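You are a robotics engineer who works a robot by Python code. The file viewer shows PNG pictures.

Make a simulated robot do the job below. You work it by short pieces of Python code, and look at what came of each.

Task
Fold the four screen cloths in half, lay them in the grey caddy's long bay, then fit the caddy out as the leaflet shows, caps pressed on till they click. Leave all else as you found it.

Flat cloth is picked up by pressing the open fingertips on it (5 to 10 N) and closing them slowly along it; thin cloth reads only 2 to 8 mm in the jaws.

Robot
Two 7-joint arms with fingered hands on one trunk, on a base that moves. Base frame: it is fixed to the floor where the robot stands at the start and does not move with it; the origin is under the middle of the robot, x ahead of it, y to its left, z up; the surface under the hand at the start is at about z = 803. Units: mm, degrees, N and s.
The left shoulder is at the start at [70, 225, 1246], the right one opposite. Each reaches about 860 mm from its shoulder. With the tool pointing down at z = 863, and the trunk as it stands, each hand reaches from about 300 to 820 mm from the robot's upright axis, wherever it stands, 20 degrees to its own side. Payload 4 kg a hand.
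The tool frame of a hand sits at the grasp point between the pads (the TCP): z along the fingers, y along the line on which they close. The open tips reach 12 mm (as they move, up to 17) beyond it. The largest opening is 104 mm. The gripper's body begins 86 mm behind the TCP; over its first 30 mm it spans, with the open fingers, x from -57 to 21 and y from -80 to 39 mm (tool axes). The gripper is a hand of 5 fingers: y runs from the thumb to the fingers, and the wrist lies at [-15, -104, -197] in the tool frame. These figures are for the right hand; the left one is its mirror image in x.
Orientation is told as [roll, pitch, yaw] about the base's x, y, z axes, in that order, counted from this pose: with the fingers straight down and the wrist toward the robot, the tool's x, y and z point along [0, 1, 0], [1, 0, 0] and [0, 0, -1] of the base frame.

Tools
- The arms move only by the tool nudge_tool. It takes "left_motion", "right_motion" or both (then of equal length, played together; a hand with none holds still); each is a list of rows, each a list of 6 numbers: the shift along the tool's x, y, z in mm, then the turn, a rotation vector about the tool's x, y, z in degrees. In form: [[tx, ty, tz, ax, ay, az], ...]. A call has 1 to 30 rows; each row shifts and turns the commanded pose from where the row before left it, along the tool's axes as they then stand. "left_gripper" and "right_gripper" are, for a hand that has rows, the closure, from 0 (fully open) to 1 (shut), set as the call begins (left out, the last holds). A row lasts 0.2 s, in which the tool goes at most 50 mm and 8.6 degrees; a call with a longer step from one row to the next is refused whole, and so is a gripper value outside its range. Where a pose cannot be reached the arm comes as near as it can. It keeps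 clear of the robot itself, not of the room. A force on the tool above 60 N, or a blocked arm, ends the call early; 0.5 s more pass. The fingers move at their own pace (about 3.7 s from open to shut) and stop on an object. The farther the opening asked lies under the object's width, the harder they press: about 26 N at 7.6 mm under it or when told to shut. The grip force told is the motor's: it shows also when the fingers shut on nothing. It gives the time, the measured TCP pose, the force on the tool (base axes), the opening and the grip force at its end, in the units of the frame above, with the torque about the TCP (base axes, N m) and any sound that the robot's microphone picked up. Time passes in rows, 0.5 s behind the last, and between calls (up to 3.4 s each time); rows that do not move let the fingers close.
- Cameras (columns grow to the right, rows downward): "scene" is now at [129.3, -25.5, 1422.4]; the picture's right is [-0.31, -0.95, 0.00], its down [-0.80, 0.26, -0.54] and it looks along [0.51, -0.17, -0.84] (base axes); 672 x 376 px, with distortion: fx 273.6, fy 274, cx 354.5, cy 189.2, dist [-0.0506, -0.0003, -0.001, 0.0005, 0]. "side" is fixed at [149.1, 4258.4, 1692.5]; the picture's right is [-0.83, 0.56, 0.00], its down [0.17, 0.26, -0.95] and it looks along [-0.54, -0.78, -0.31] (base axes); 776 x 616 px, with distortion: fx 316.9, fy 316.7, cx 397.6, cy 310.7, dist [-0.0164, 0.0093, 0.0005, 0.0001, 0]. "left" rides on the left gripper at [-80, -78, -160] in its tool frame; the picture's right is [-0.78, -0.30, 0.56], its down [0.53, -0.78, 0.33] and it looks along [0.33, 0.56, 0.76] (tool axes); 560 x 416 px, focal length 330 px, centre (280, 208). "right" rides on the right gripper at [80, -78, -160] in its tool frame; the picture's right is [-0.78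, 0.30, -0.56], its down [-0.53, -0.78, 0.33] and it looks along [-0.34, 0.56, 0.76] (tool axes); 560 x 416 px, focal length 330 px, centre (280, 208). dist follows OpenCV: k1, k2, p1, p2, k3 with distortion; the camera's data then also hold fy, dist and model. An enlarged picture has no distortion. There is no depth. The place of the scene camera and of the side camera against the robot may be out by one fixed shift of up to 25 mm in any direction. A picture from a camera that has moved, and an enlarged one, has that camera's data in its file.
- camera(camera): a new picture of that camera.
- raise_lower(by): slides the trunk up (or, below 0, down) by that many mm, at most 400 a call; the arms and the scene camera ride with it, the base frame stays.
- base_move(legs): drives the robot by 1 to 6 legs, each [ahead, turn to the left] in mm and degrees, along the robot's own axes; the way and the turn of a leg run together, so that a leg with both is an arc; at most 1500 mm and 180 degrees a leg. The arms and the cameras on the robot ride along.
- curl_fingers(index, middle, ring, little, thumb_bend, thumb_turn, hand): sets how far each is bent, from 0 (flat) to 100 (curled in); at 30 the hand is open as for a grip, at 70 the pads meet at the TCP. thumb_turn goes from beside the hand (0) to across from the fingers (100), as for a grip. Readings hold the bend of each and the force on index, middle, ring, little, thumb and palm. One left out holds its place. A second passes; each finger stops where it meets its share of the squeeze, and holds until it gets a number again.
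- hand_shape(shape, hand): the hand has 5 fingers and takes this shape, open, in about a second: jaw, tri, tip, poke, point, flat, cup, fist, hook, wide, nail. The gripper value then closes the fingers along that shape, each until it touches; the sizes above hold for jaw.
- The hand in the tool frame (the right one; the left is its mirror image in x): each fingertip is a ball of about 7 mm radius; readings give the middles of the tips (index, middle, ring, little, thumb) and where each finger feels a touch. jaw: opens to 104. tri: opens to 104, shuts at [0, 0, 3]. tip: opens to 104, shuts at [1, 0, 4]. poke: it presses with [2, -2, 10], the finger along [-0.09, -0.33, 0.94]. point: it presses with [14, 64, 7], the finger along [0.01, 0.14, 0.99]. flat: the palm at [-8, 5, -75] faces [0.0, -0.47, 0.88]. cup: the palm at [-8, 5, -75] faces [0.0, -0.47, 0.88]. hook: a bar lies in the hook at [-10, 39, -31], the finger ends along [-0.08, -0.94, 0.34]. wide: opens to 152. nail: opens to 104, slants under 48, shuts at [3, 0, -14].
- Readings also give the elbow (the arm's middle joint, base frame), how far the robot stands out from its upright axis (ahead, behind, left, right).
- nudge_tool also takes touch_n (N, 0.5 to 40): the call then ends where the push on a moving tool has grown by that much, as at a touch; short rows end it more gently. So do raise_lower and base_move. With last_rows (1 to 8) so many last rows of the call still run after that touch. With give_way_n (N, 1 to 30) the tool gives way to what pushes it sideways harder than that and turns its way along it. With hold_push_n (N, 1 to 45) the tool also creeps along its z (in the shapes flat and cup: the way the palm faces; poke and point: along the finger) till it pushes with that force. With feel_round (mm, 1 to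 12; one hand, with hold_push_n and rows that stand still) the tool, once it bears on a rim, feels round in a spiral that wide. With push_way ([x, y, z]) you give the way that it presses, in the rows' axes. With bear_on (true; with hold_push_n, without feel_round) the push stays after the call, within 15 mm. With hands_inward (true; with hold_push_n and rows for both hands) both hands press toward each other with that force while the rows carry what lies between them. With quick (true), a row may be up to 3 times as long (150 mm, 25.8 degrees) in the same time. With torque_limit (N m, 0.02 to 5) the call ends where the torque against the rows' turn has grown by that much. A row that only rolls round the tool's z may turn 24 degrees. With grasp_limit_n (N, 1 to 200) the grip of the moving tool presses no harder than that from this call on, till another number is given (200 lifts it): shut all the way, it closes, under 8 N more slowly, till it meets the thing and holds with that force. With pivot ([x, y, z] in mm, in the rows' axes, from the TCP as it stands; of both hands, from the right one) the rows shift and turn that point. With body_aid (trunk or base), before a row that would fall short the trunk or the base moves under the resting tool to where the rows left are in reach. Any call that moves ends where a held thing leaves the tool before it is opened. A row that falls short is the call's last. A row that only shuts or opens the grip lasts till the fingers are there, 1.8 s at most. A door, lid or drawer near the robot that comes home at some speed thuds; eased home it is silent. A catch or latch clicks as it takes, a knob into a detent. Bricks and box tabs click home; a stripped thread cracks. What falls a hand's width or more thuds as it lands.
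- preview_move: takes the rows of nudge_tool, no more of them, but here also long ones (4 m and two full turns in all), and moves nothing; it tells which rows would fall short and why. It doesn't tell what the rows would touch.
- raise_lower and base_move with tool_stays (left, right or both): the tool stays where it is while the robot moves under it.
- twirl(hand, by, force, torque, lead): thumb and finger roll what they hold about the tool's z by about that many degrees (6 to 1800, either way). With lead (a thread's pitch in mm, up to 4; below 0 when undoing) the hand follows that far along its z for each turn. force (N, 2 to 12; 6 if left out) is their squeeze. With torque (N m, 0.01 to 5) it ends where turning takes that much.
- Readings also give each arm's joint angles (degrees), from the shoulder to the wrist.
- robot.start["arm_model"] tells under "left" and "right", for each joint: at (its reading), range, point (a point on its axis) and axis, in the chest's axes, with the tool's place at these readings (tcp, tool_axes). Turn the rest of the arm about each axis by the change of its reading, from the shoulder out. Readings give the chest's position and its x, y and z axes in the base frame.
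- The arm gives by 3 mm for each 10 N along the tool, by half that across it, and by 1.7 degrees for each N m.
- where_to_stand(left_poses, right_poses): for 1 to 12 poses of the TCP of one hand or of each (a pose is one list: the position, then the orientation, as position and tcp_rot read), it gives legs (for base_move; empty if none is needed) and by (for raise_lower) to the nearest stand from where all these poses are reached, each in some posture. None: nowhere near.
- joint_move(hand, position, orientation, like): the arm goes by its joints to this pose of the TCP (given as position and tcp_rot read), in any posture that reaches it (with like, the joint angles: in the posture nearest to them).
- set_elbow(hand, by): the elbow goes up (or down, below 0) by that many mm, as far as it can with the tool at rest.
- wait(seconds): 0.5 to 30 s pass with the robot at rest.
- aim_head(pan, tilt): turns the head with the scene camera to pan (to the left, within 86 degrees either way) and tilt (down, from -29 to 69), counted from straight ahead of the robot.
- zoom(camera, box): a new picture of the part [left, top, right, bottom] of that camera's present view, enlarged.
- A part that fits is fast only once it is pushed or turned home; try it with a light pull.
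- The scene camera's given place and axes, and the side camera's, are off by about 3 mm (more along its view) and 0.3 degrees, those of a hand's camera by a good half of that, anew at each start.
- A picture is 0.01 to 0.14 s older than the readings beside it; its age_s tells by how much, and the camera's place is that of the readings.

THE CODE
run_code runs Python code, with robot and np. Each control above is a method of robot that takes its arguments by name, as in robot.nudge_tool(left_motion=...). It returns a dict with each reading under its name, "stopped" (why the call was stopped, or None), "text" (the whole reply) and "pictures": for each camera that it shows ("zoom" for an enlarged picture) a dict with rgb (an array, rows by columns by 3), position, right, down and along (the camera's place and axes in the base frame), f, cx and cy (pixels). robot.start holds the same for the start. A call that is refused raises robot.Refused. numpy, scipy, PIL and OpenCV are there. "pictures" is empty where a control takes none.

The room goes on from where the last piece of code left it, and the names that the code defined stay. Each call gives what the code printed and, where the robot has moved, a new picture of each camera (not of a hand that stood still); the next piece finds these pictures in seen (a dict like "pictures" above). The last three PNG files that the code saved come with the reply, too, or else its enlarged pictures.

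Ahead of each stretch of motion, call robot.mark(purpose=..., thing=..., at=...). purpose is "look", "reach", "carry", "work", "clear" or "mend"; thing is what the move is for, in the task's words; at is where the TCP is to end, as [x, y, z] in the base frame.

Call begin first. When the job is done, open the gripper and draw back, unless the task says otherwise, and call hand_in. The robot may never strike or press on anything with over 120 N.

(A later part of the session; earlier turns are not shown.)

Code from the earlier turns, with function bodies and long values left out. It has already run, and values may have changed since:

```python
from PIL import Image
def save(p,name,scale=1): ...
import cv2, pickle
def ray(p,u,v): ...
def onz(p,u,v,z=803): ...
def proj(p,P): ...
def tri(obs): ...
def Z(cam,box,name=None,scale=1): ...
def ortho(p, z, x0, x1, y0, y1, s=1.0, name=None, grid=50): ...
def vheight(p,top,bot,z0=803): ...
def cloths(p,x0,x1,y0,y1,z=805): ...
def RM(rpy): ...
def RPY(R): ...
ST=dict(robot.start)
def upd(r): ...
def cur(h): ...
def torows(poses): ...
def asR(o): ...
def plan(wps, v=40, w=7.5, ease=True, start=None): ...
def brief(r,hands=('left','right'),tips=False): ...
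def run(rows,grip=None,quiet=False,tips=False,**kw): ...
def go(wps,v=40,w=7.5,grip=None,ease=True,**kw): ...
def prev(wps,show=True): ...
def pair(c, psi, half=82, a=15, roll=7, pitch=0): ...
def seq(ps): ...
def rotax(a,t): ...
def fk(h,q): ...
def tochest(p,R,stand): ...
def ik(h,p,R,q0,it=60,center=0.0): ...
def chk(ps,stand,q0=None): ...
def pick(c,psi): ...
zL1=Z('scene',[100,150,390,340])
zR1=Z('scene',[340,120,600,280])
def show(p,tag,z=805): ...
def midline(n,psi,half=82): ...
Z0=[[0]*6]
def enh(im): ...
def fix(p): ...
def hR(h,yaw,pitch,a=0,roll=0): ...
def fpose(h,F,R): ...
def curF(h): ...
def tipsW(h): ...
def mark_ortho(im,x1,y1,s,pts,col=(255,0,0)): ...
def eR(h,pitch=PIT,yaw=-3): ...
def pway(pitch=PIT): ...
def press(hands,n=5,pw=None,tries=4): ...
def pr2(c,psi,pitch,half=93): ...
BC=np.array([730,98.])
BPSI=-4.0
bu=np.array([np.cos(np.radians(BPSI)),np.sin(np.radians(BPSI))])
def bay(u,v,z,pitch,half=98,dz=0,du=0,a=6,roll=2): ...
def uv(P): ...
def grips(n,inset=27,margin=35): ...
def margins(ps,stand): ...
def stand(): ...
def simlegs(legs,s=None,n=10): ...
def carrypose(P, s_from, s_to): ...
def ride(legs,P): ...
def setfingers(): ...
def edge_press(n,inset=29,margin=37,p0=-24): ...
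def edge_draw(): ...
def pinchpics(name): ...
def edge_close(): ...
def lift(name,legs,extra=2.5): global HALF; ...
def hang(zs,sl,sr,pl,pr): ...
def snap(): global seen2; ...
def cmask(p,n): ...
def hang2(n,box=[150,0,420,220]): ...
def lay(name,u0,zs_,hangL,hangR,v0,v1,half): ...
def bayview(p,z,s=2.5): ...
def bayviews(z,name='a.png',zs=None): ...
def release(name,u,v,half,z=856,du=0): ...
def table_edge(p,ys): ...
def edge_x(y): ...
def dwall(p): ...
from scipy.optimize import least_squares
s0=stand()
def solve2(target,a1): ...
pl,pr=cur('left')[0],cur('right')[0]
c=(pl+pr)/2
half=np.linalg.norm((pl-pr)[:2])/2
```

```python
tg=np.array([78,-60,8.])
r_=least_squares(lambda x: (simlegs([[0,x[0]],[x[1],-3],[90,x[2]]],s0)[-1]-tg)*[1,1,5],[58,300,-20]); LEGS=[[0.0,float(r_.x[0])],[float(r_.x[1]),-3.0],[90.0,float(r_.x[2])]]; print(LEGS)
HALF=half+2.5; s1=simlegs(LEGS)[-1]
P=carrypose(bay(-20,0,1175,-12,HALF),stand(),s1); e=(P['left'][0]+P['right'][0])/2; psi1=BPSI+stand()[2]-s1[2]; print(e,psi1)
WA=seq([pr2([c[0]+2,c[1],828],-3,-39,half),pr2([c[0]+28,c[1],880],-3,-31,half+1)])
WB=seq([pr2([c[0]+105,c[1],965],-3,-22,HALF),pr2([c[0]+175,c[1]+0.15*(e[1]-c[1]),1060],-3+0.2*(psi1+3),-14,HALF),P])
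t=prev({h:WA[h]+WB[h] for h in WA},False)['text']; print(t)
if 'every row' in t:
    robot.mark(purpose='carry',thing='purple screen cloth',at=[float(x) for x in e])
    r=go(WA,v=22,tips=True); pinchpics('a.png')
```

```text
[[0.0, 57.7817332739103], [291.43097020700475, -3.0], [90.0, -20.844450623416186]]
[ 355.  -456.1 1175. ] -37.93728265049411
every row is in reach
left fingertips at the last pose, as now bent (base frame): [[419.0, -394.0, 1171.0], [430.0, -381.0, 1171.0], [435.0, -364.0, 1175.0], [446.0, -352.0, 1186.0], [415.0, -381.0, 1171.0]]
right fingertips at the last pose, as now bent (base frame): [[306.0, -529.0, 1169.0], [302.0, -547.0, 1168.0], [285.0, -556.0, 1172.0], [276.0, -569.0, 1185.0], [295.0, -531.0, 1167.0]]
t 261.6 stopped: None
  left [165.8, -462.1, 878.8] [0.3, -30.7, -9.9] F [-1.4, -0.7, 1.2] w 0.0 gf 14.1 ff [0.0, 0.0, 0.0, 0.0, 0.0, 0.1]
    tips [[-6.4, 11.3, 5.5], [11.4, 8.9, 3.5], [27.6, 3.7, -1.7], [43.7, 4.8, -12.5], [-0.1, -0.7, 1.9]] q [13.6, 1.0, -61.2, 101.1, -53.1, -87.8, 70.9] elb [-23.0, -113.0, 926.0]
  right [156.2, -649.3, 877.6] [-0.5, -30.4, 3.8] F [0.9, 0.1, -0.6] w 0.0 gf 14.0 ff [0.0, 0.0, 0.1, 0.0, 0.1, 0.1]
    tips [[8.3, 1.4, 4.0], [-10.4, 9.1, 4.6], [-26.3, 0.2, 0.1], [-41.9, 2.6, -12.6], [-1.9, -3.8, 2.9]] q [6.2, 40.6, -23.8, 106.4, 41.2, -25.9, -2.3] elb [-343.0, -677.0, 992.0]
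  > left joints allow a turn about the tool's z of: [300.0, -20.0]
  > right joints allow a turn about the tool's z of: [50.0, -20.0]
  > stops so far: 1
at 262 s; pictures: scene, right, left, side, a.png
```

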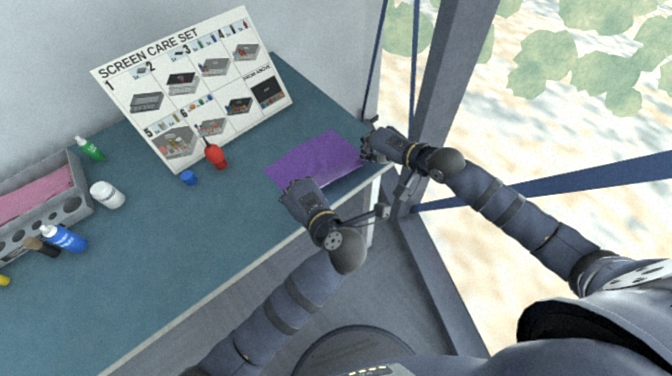

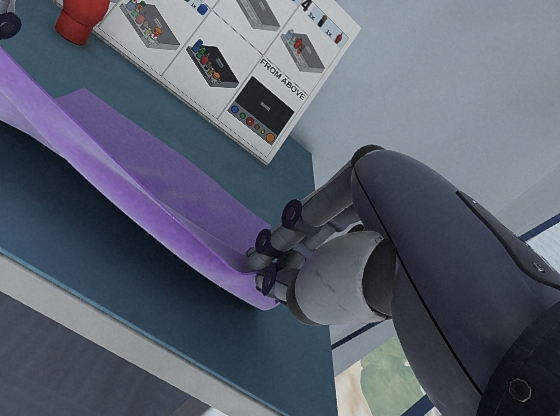

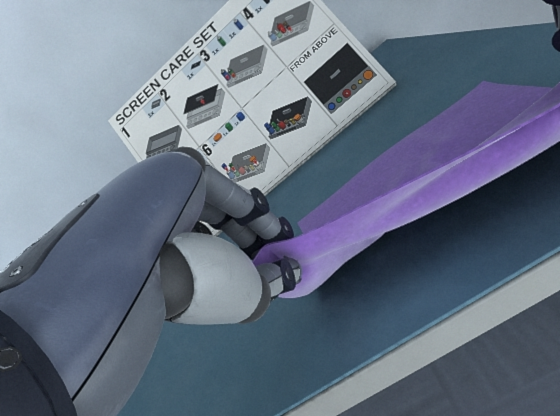

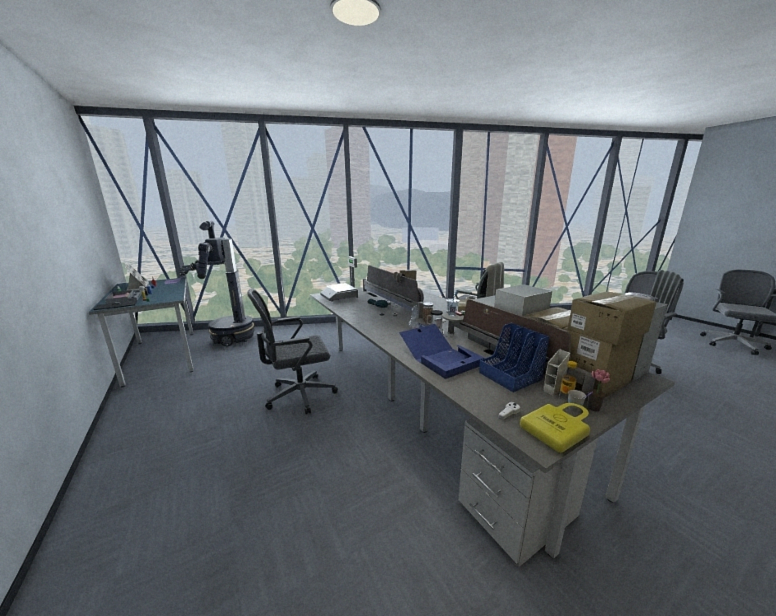

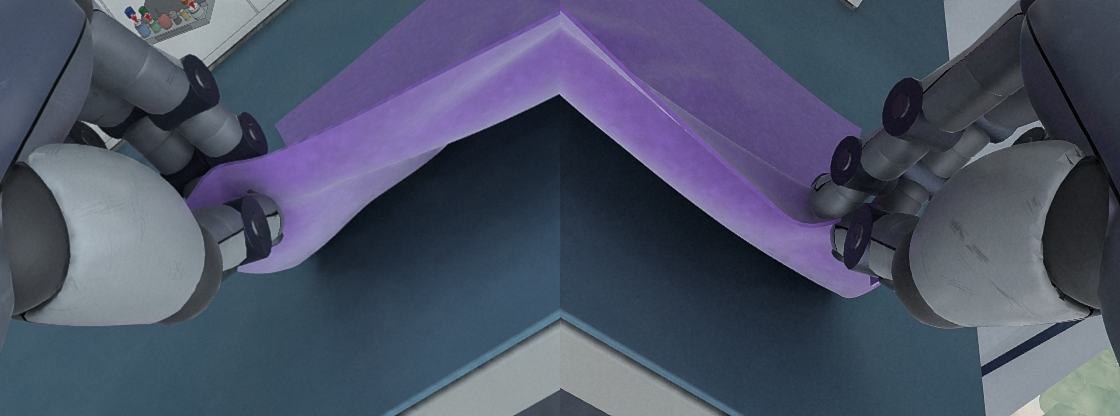

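```python
HALF=half+1.5
P=carrypose(bay(-20,0,1175,-12,HALF),stand(),s1)
WB=seq([pr2([c[0]+105,c[1],965],-3,-22,HALF),pr2([c[0]+175,c[1]+0.15*(e[1]-c[1]),1060],-3+0.2*(psi1+3),-14,HALF),P])
r=go(WB,v=26,tips=True); pinchpics('a.png')
```

```text
t 265.6 stopped: None
  left [413.2, -383.5, 1175.3] [-0.7, -11.8, -44.0] F [0.0, 0.8, -0.3] w 0.0 gf 14.3 ff [0.0, 0.0, 0.0, 0.1, 0.0, 0.1]
    tips [[-5.5, 10.4, 5.3], [11.4, 8.9, 3.5], [27.6, 3.7, -1.7], [43.7, 4.8, -12.5], [-0.4, 0.7, 1.1]] q [62.6, 19.2, -22.1, 90.6, 36.4, -92.6, 10.7] elb [206.0, -99.0, 1116.0]
  right [298.1, -531.5, 1175.5] [0.8, -12.0, -31.8] F [0.9, -0.2, -0.2] w 0.0 gf 14.2 ff [0.1, 0.0, 0.0, 0.0, 0.0, 0.1]
    tips [[8.3, 1.4, 4.0], [-10.4, 9.1, 4.6], [-26.3, 0.2, 0.1], [-41.9, 2.6, -12.6], [-1.9, -3.8, 2.9]] q [74.3, 9.0, -50.5, 92.6, 23.1, -104.7, 55.5] elb [-22.0, -642.0, 1168.0]
  > left joints allow a turn about the tool's z of: [100.0, -60.0]
  > right joints allow a turn about the tool's z of: [100.0, -140.0]
  > stops so far: 1
at 266 s; pictures: scene, right, left, side, a.png
```

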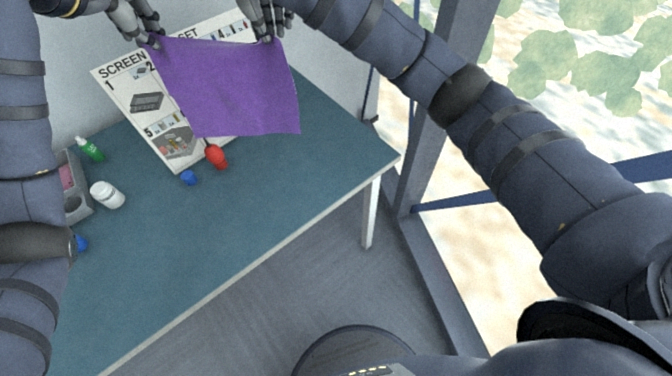

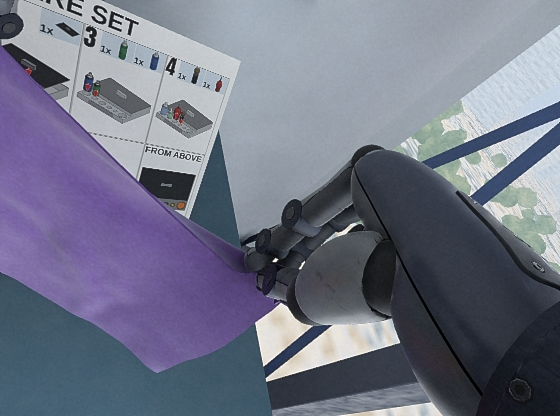

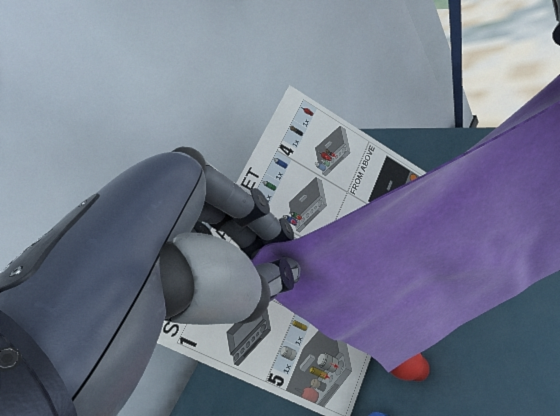

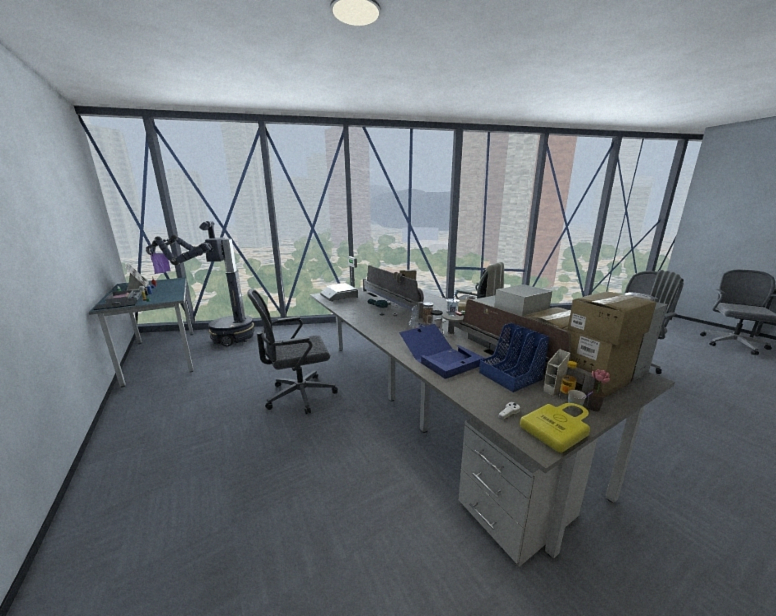

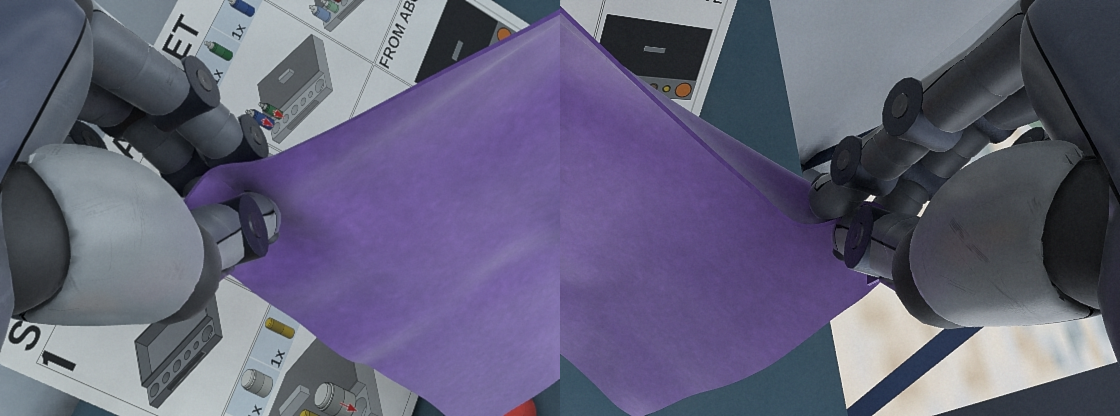

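```python
robot.mark(purpose='carry',thing='purple screen cloth',at=[float(x) for x in (*(BC-20*bu),1175)])
r=upd(robot.base_move(legs=LEGS)); brief(r); print(stand(),r['robot x, y, heading'])
sc=robot.camera(camera='scene')['pictures']['scene']; c=(cur('left')[0]+cur('right')[0])/2
print(uv(c),proj(sc,[cur('left')[0],cur('right')[0],cur('left')[0]-[0,-30,240],cur('right')[0]-[0,30,240]]))
```

```text
t 273.1 stopped: None
  left [712.9, 205.7, 1175.2] [-0.7, -11.9, -9.3] F [0.7, -1.8, -0.1] w 0.0 gf 13.9 ff [0.0, 0.1, 0.0, 0.0, 0.0, 0.0]
  right [702.4, 18.5, 1175.1] [0.8, -11.9, 2.6] F [-0.3, 0.3, -0.5] w 0.0 gf 13.8 ff [0.0, 0.0, 0.0, 0.0, 0.1, 0.0]
  > stops so far: 1
[ 77.4 -54.7   8.7] [77.0, -51.5, 8.7]
[-23.3  12.5] [[156.4  44.9]
 [264.   35.6]
 [200.9 141.6]
 [302.6 132.1]]
at 274 s; pictures: scene, right, left, side
```

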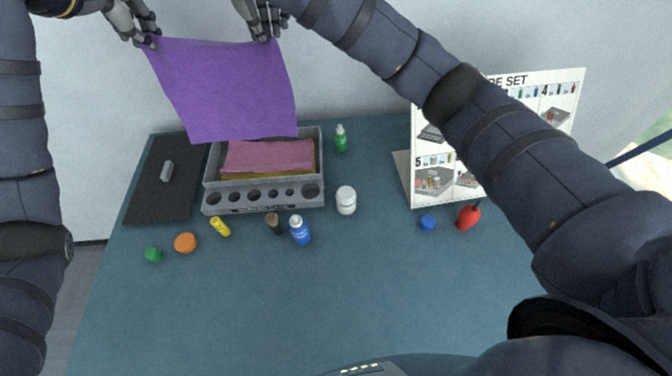

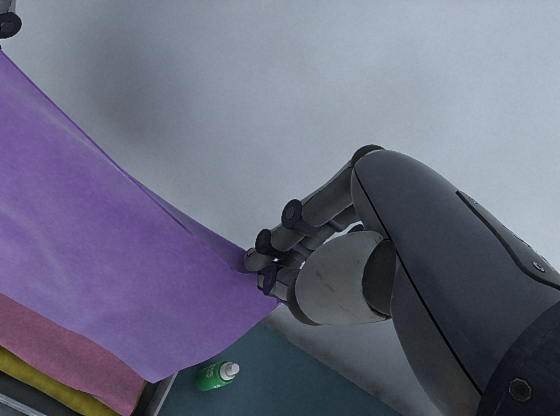

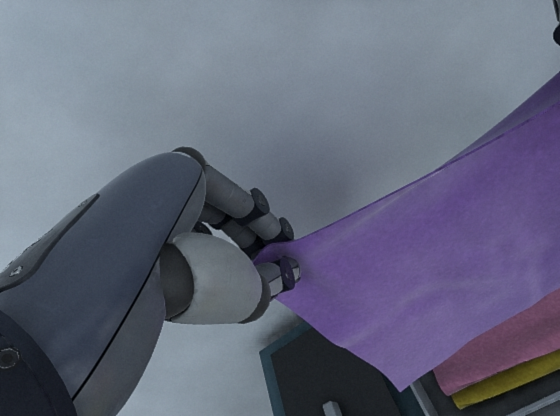

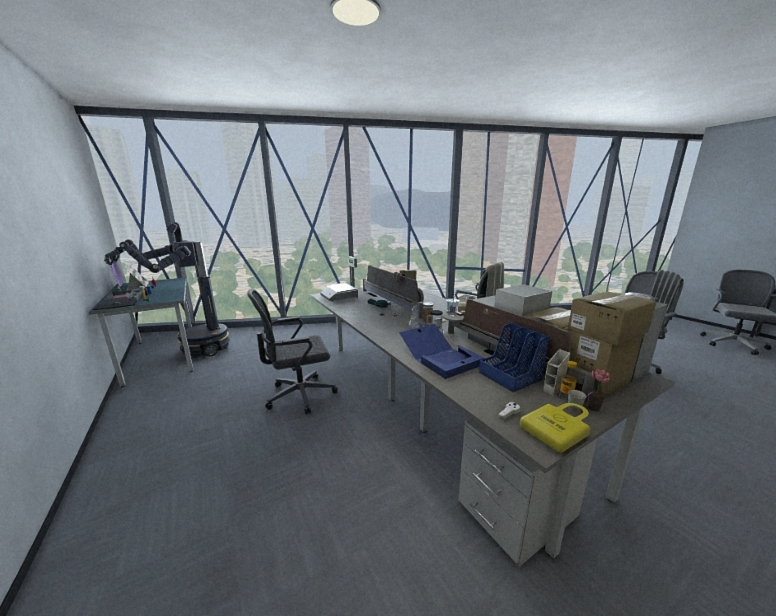

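```python
hang2('purple',[120,0,360,170])
ZA=Z('scene',[190,110,360,230],'a.png'); ZB=Z('scene',[110,120,260,280]); ZC=Z('scene',[200,170,370,260]); ZD=Z('scene',[390,180,500,245]); ZE=Z('scene',[300,110,400,170])
hang2('purple',[120,0,360,170])
```

```text
BL [706.  241.8 951.8] [1.6, 1.6] BR [693.5  -5.4 946.4] [1.4, 1.4] hang L,R 223 229 offset u,v -8 6 width 248
BL [706.5 241.6 951. ] [1.2, 1.2] BR [693.5  -5.4 946.4] [1.4, 1.4] hang L,R 224 229 offset u,v -8 6 width 247
at 276 s; pictures: a.png, h.png
```

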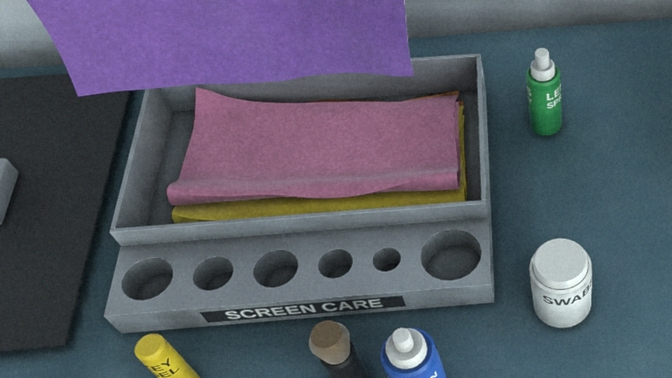

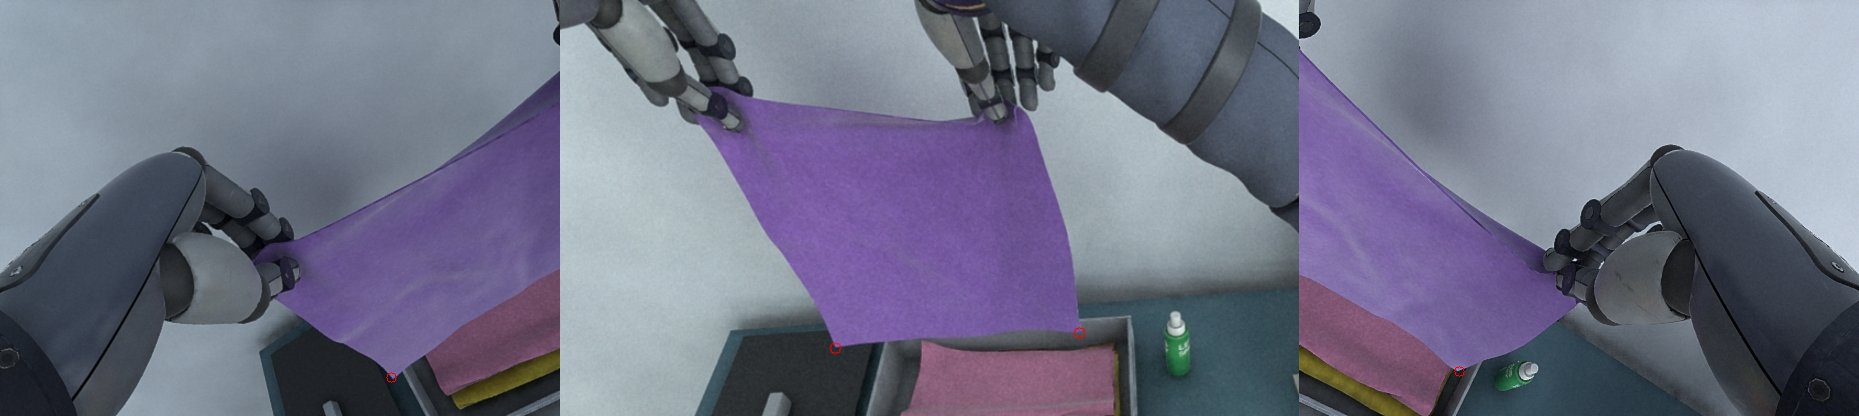

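```python
r=lay('purple',55,822,224,229,-5,-4,HALF)
zs=Z('scene',[190,100,360,215],'b.png'); seen_=snap(); seen=seen_
bayviews(828,'a.png',zs)
```

```text
reach ok
t 283.6 stopped: None
  left [749.0, 186.5, 858.4] [-2.5, 6.1, -10.0] F [-1.4, -0.9, 1.1] w 0.0 gf 14.3 ff [0.0, 0.0, 0.0, 0.0, 0.0, 0.1]
  right [741.1, -0.8, 857.7] [2.6, 6.0, 2.0] F [1.2, 0.0, -0.2] w 0.0 gf 14.2 ff [0.0, 0.0, 0.0, 0.1, 0.0, 0.0]
  > left joints allow a turn about the tool's z of: [40.0, -80.0]
  > right joints allow a turn about the tool's z of: [60.0, -80.0]
  > stops so far: 1
at 284 s; pictures: scene, right, left, side, b.png, a.png
```

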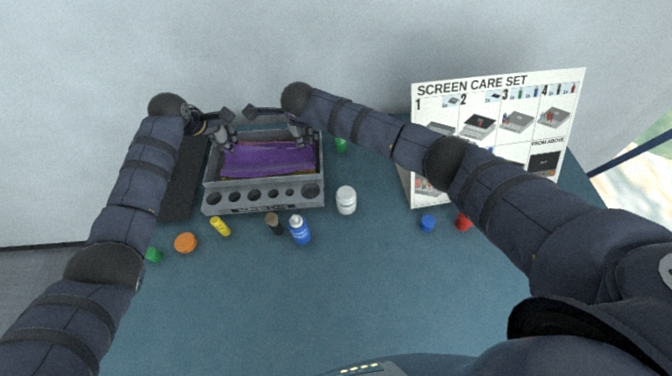

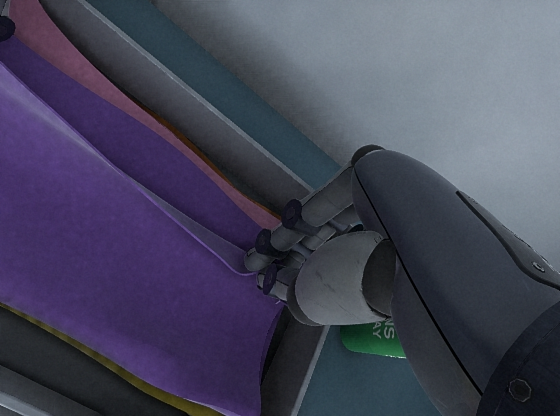

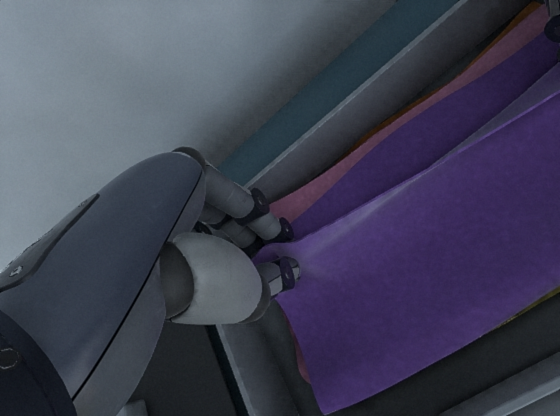

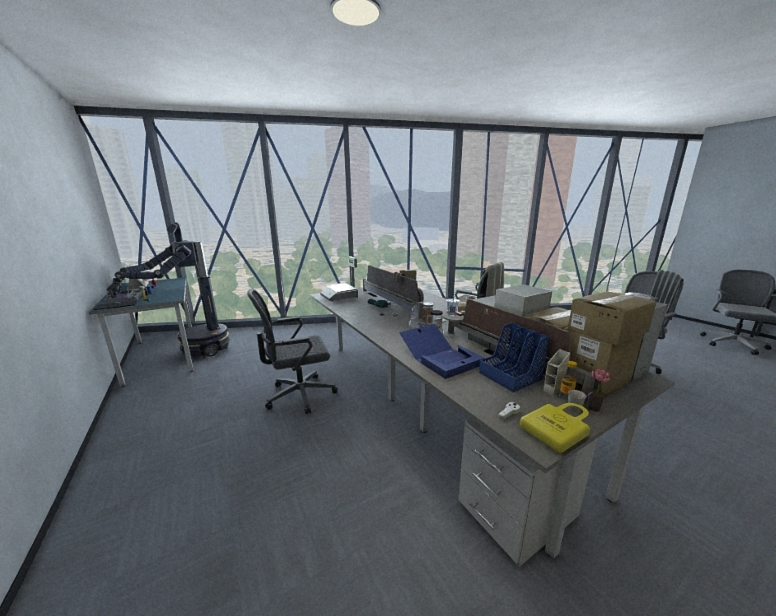

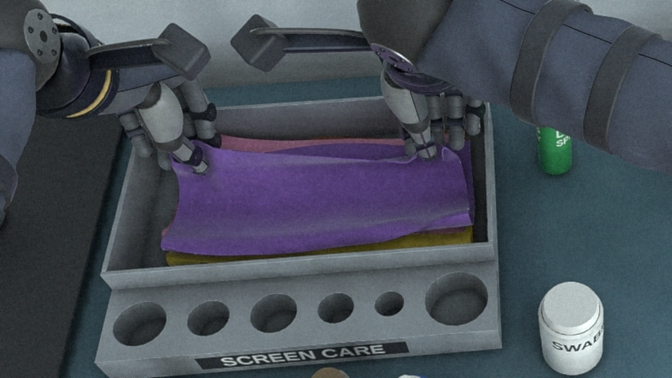

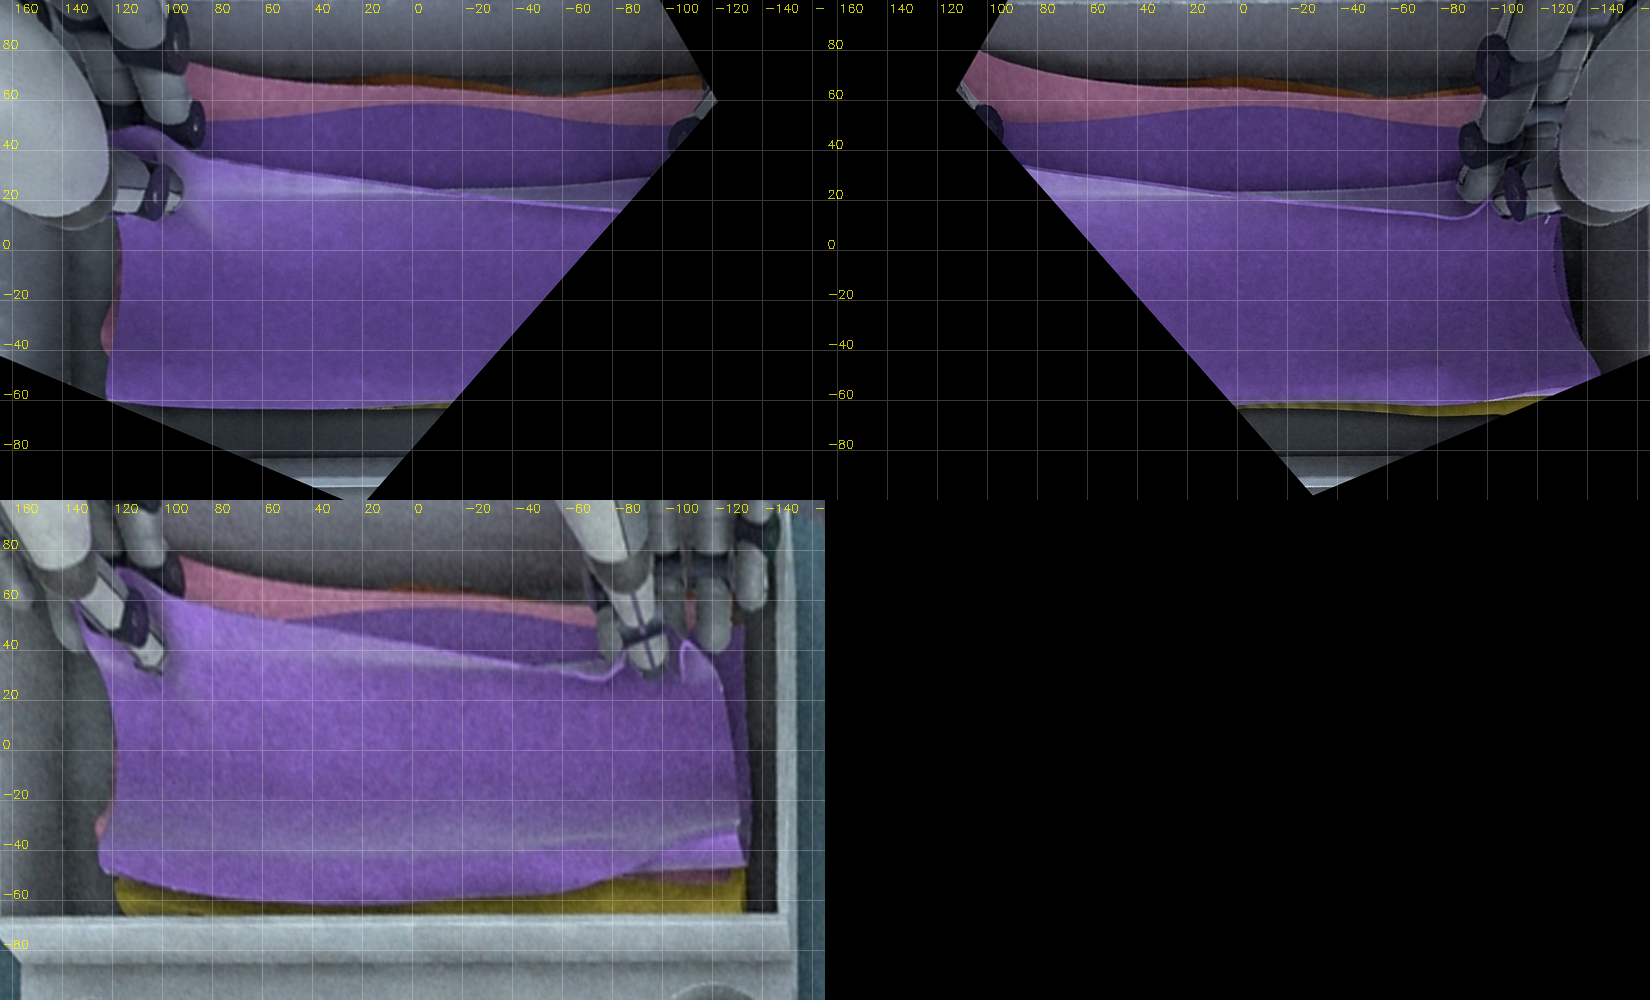

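```python
z1=Z('scene',[275,135,335,185],'a.png'); z2=Z('right',[150,260,330,416],'b.png'); z3=Z('scene',[205,135,265,190],'c.png')
```

```text
at 284 s; pictures: a.png, b.png, c.png
```

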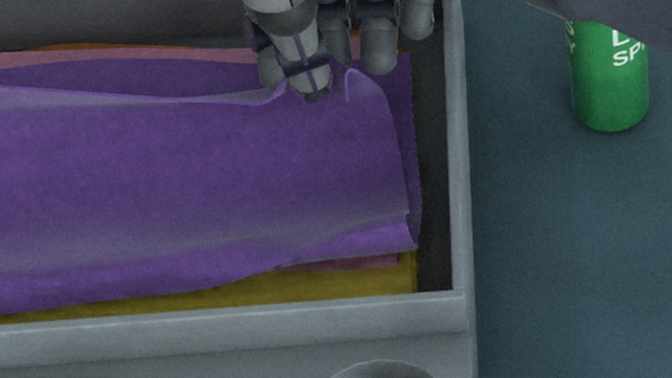

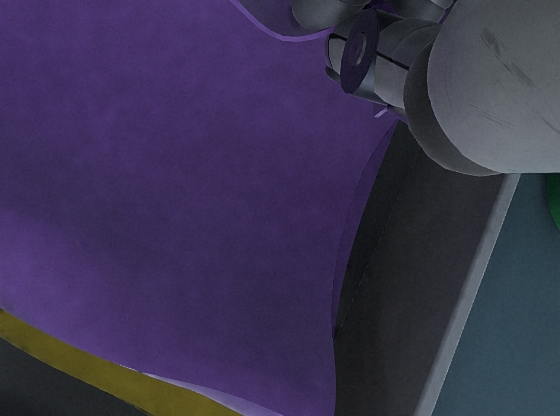

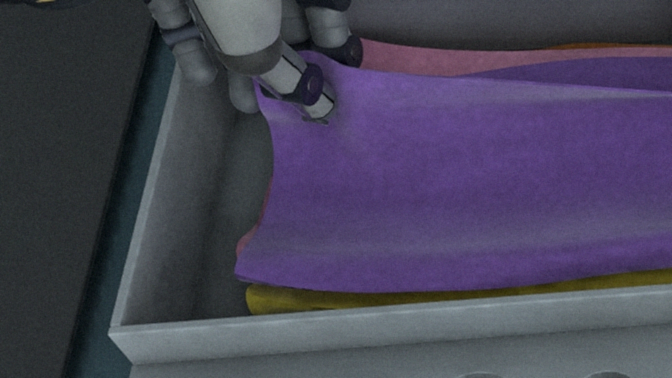

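```python
r=release('purple',25,-4,HALF,z=857,du=-7)
zs=Z('scene',[190,100,360,215],'b.png'); seen=snap()
bayviews(830,'a.png',zs)
```

```text
t 287.7 stopped: None
  left [756.3, 185.8, 934.8] [-1.3, -4.7, -10.3] F [-0.1, -0.6, -0.5] w 29.5 gf 0.1 ff [0.0, 0.1, 0.0, 0.0, 0.0, 0.1]
  right [750.5, -1.9, 935.5] [1.4, -5.0, 2.0] F [2.1, 0.3, -1.4] w 30.2 gf 0.0 ff [0.0, 0.1, 0.1, 0.0, 0.0, 0.1]
  > left joints allow a turn about the tool's z of: [60.0, -100.0]
  > right joints allow a turn about the tool's z of: [80.0, -110.0]
  > stops so far: 1
at 288 s; pictures: scene, right, left, side, b.png, a.png
```

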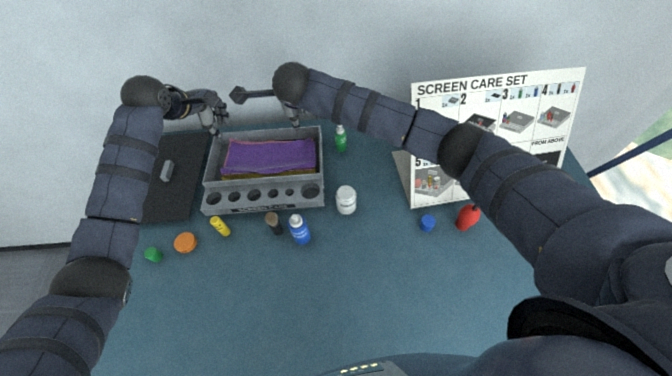

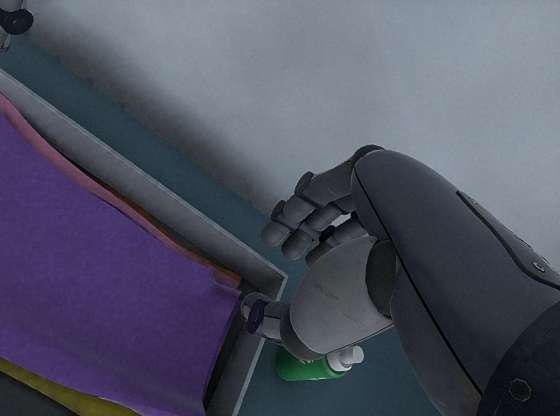

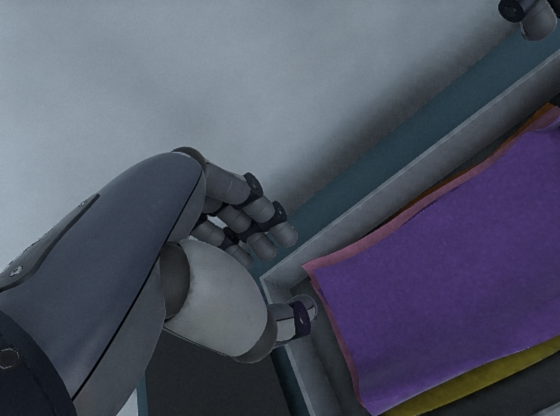

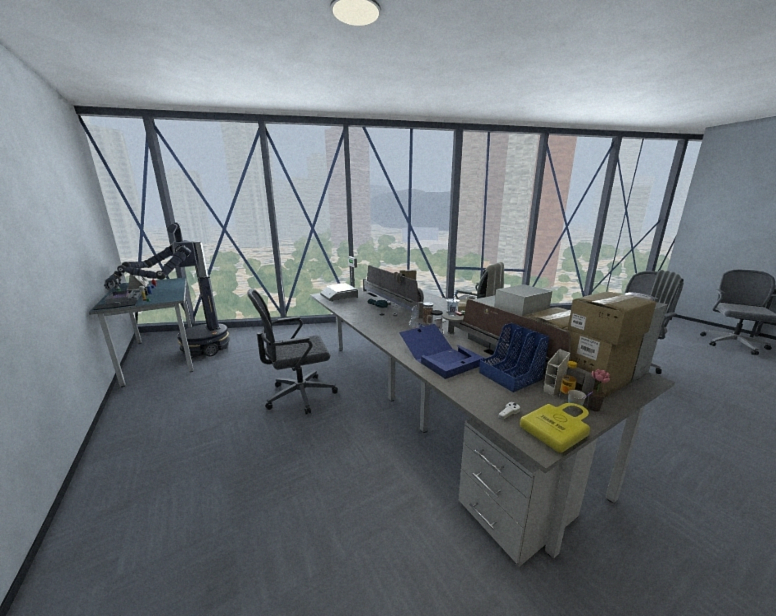

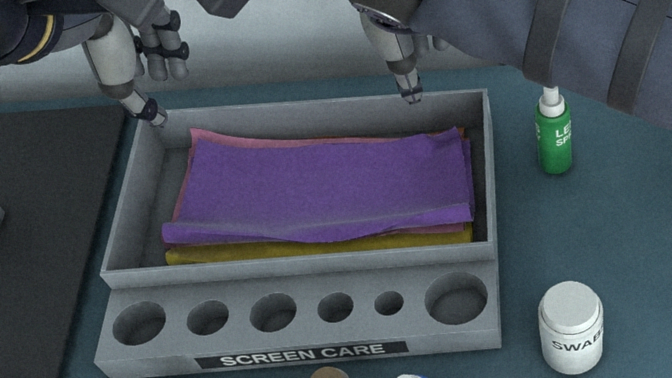

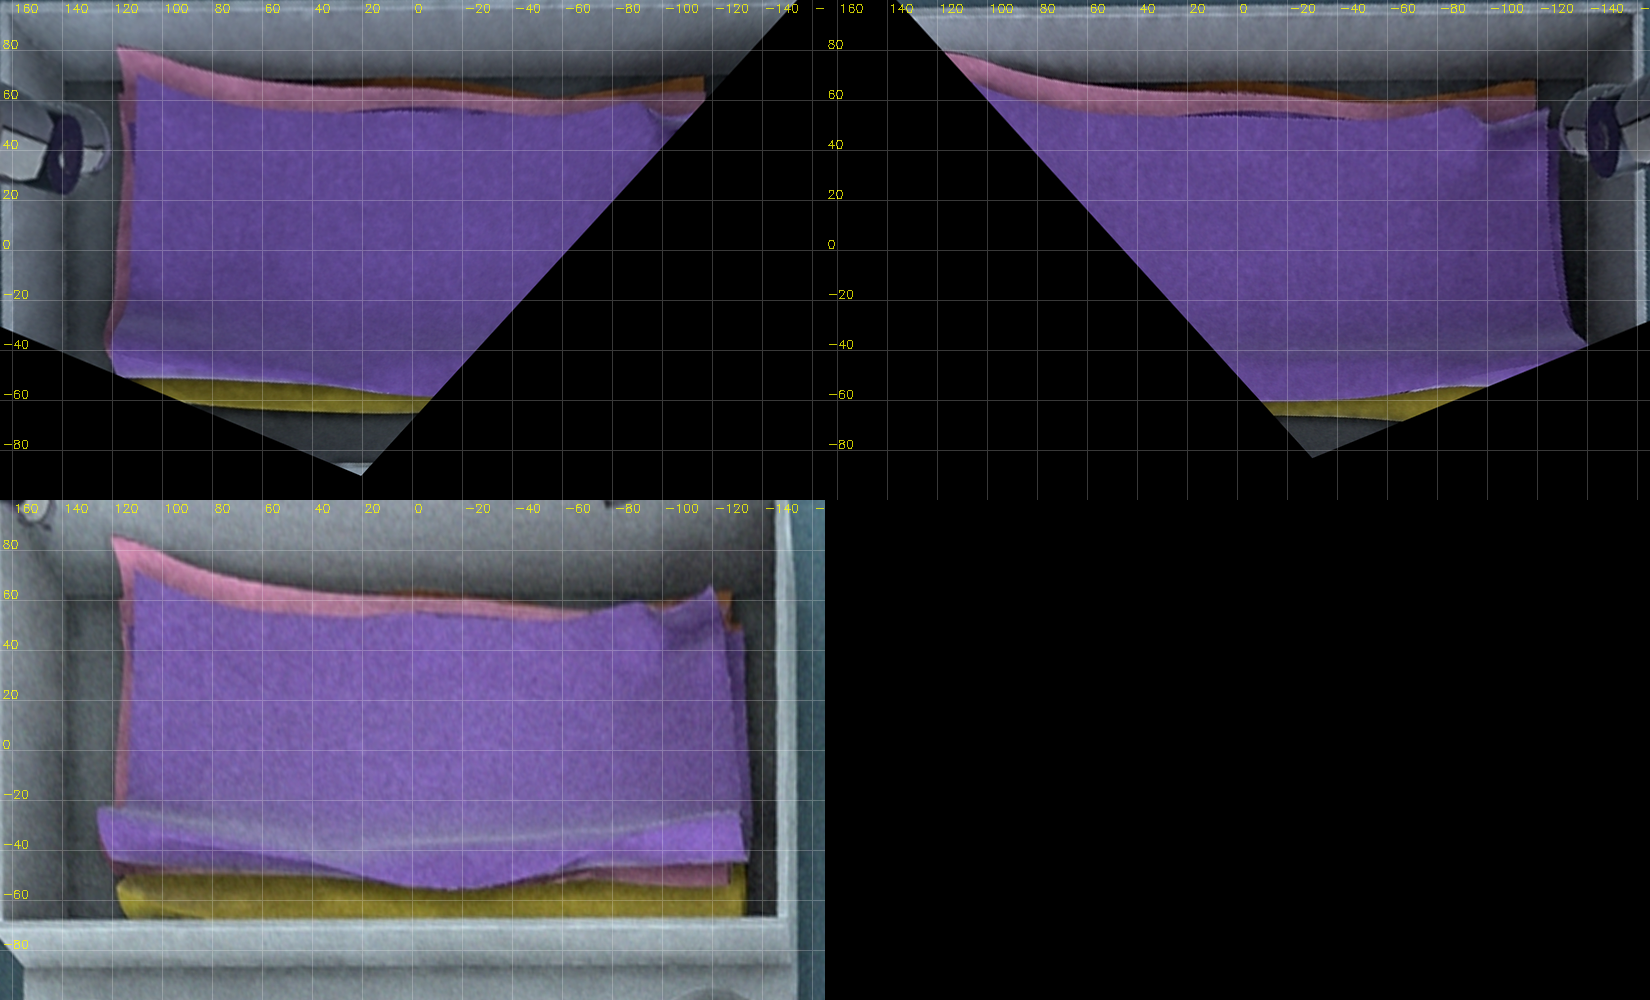

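```python
def big(p,name,s=2):
    im=p['rgb'].astype(np.uint8); Image.fromarray(cv2.resize(im,None,fx=s,fy=s,interpolation=cv2.INTER_CUBIC)).save(name)
big(zL1,'a.png'); big(zR1,'b.png'); big(ZB,'c.png')
```

```text
at 288 s; pictures: a.png, b.png, c.png
```

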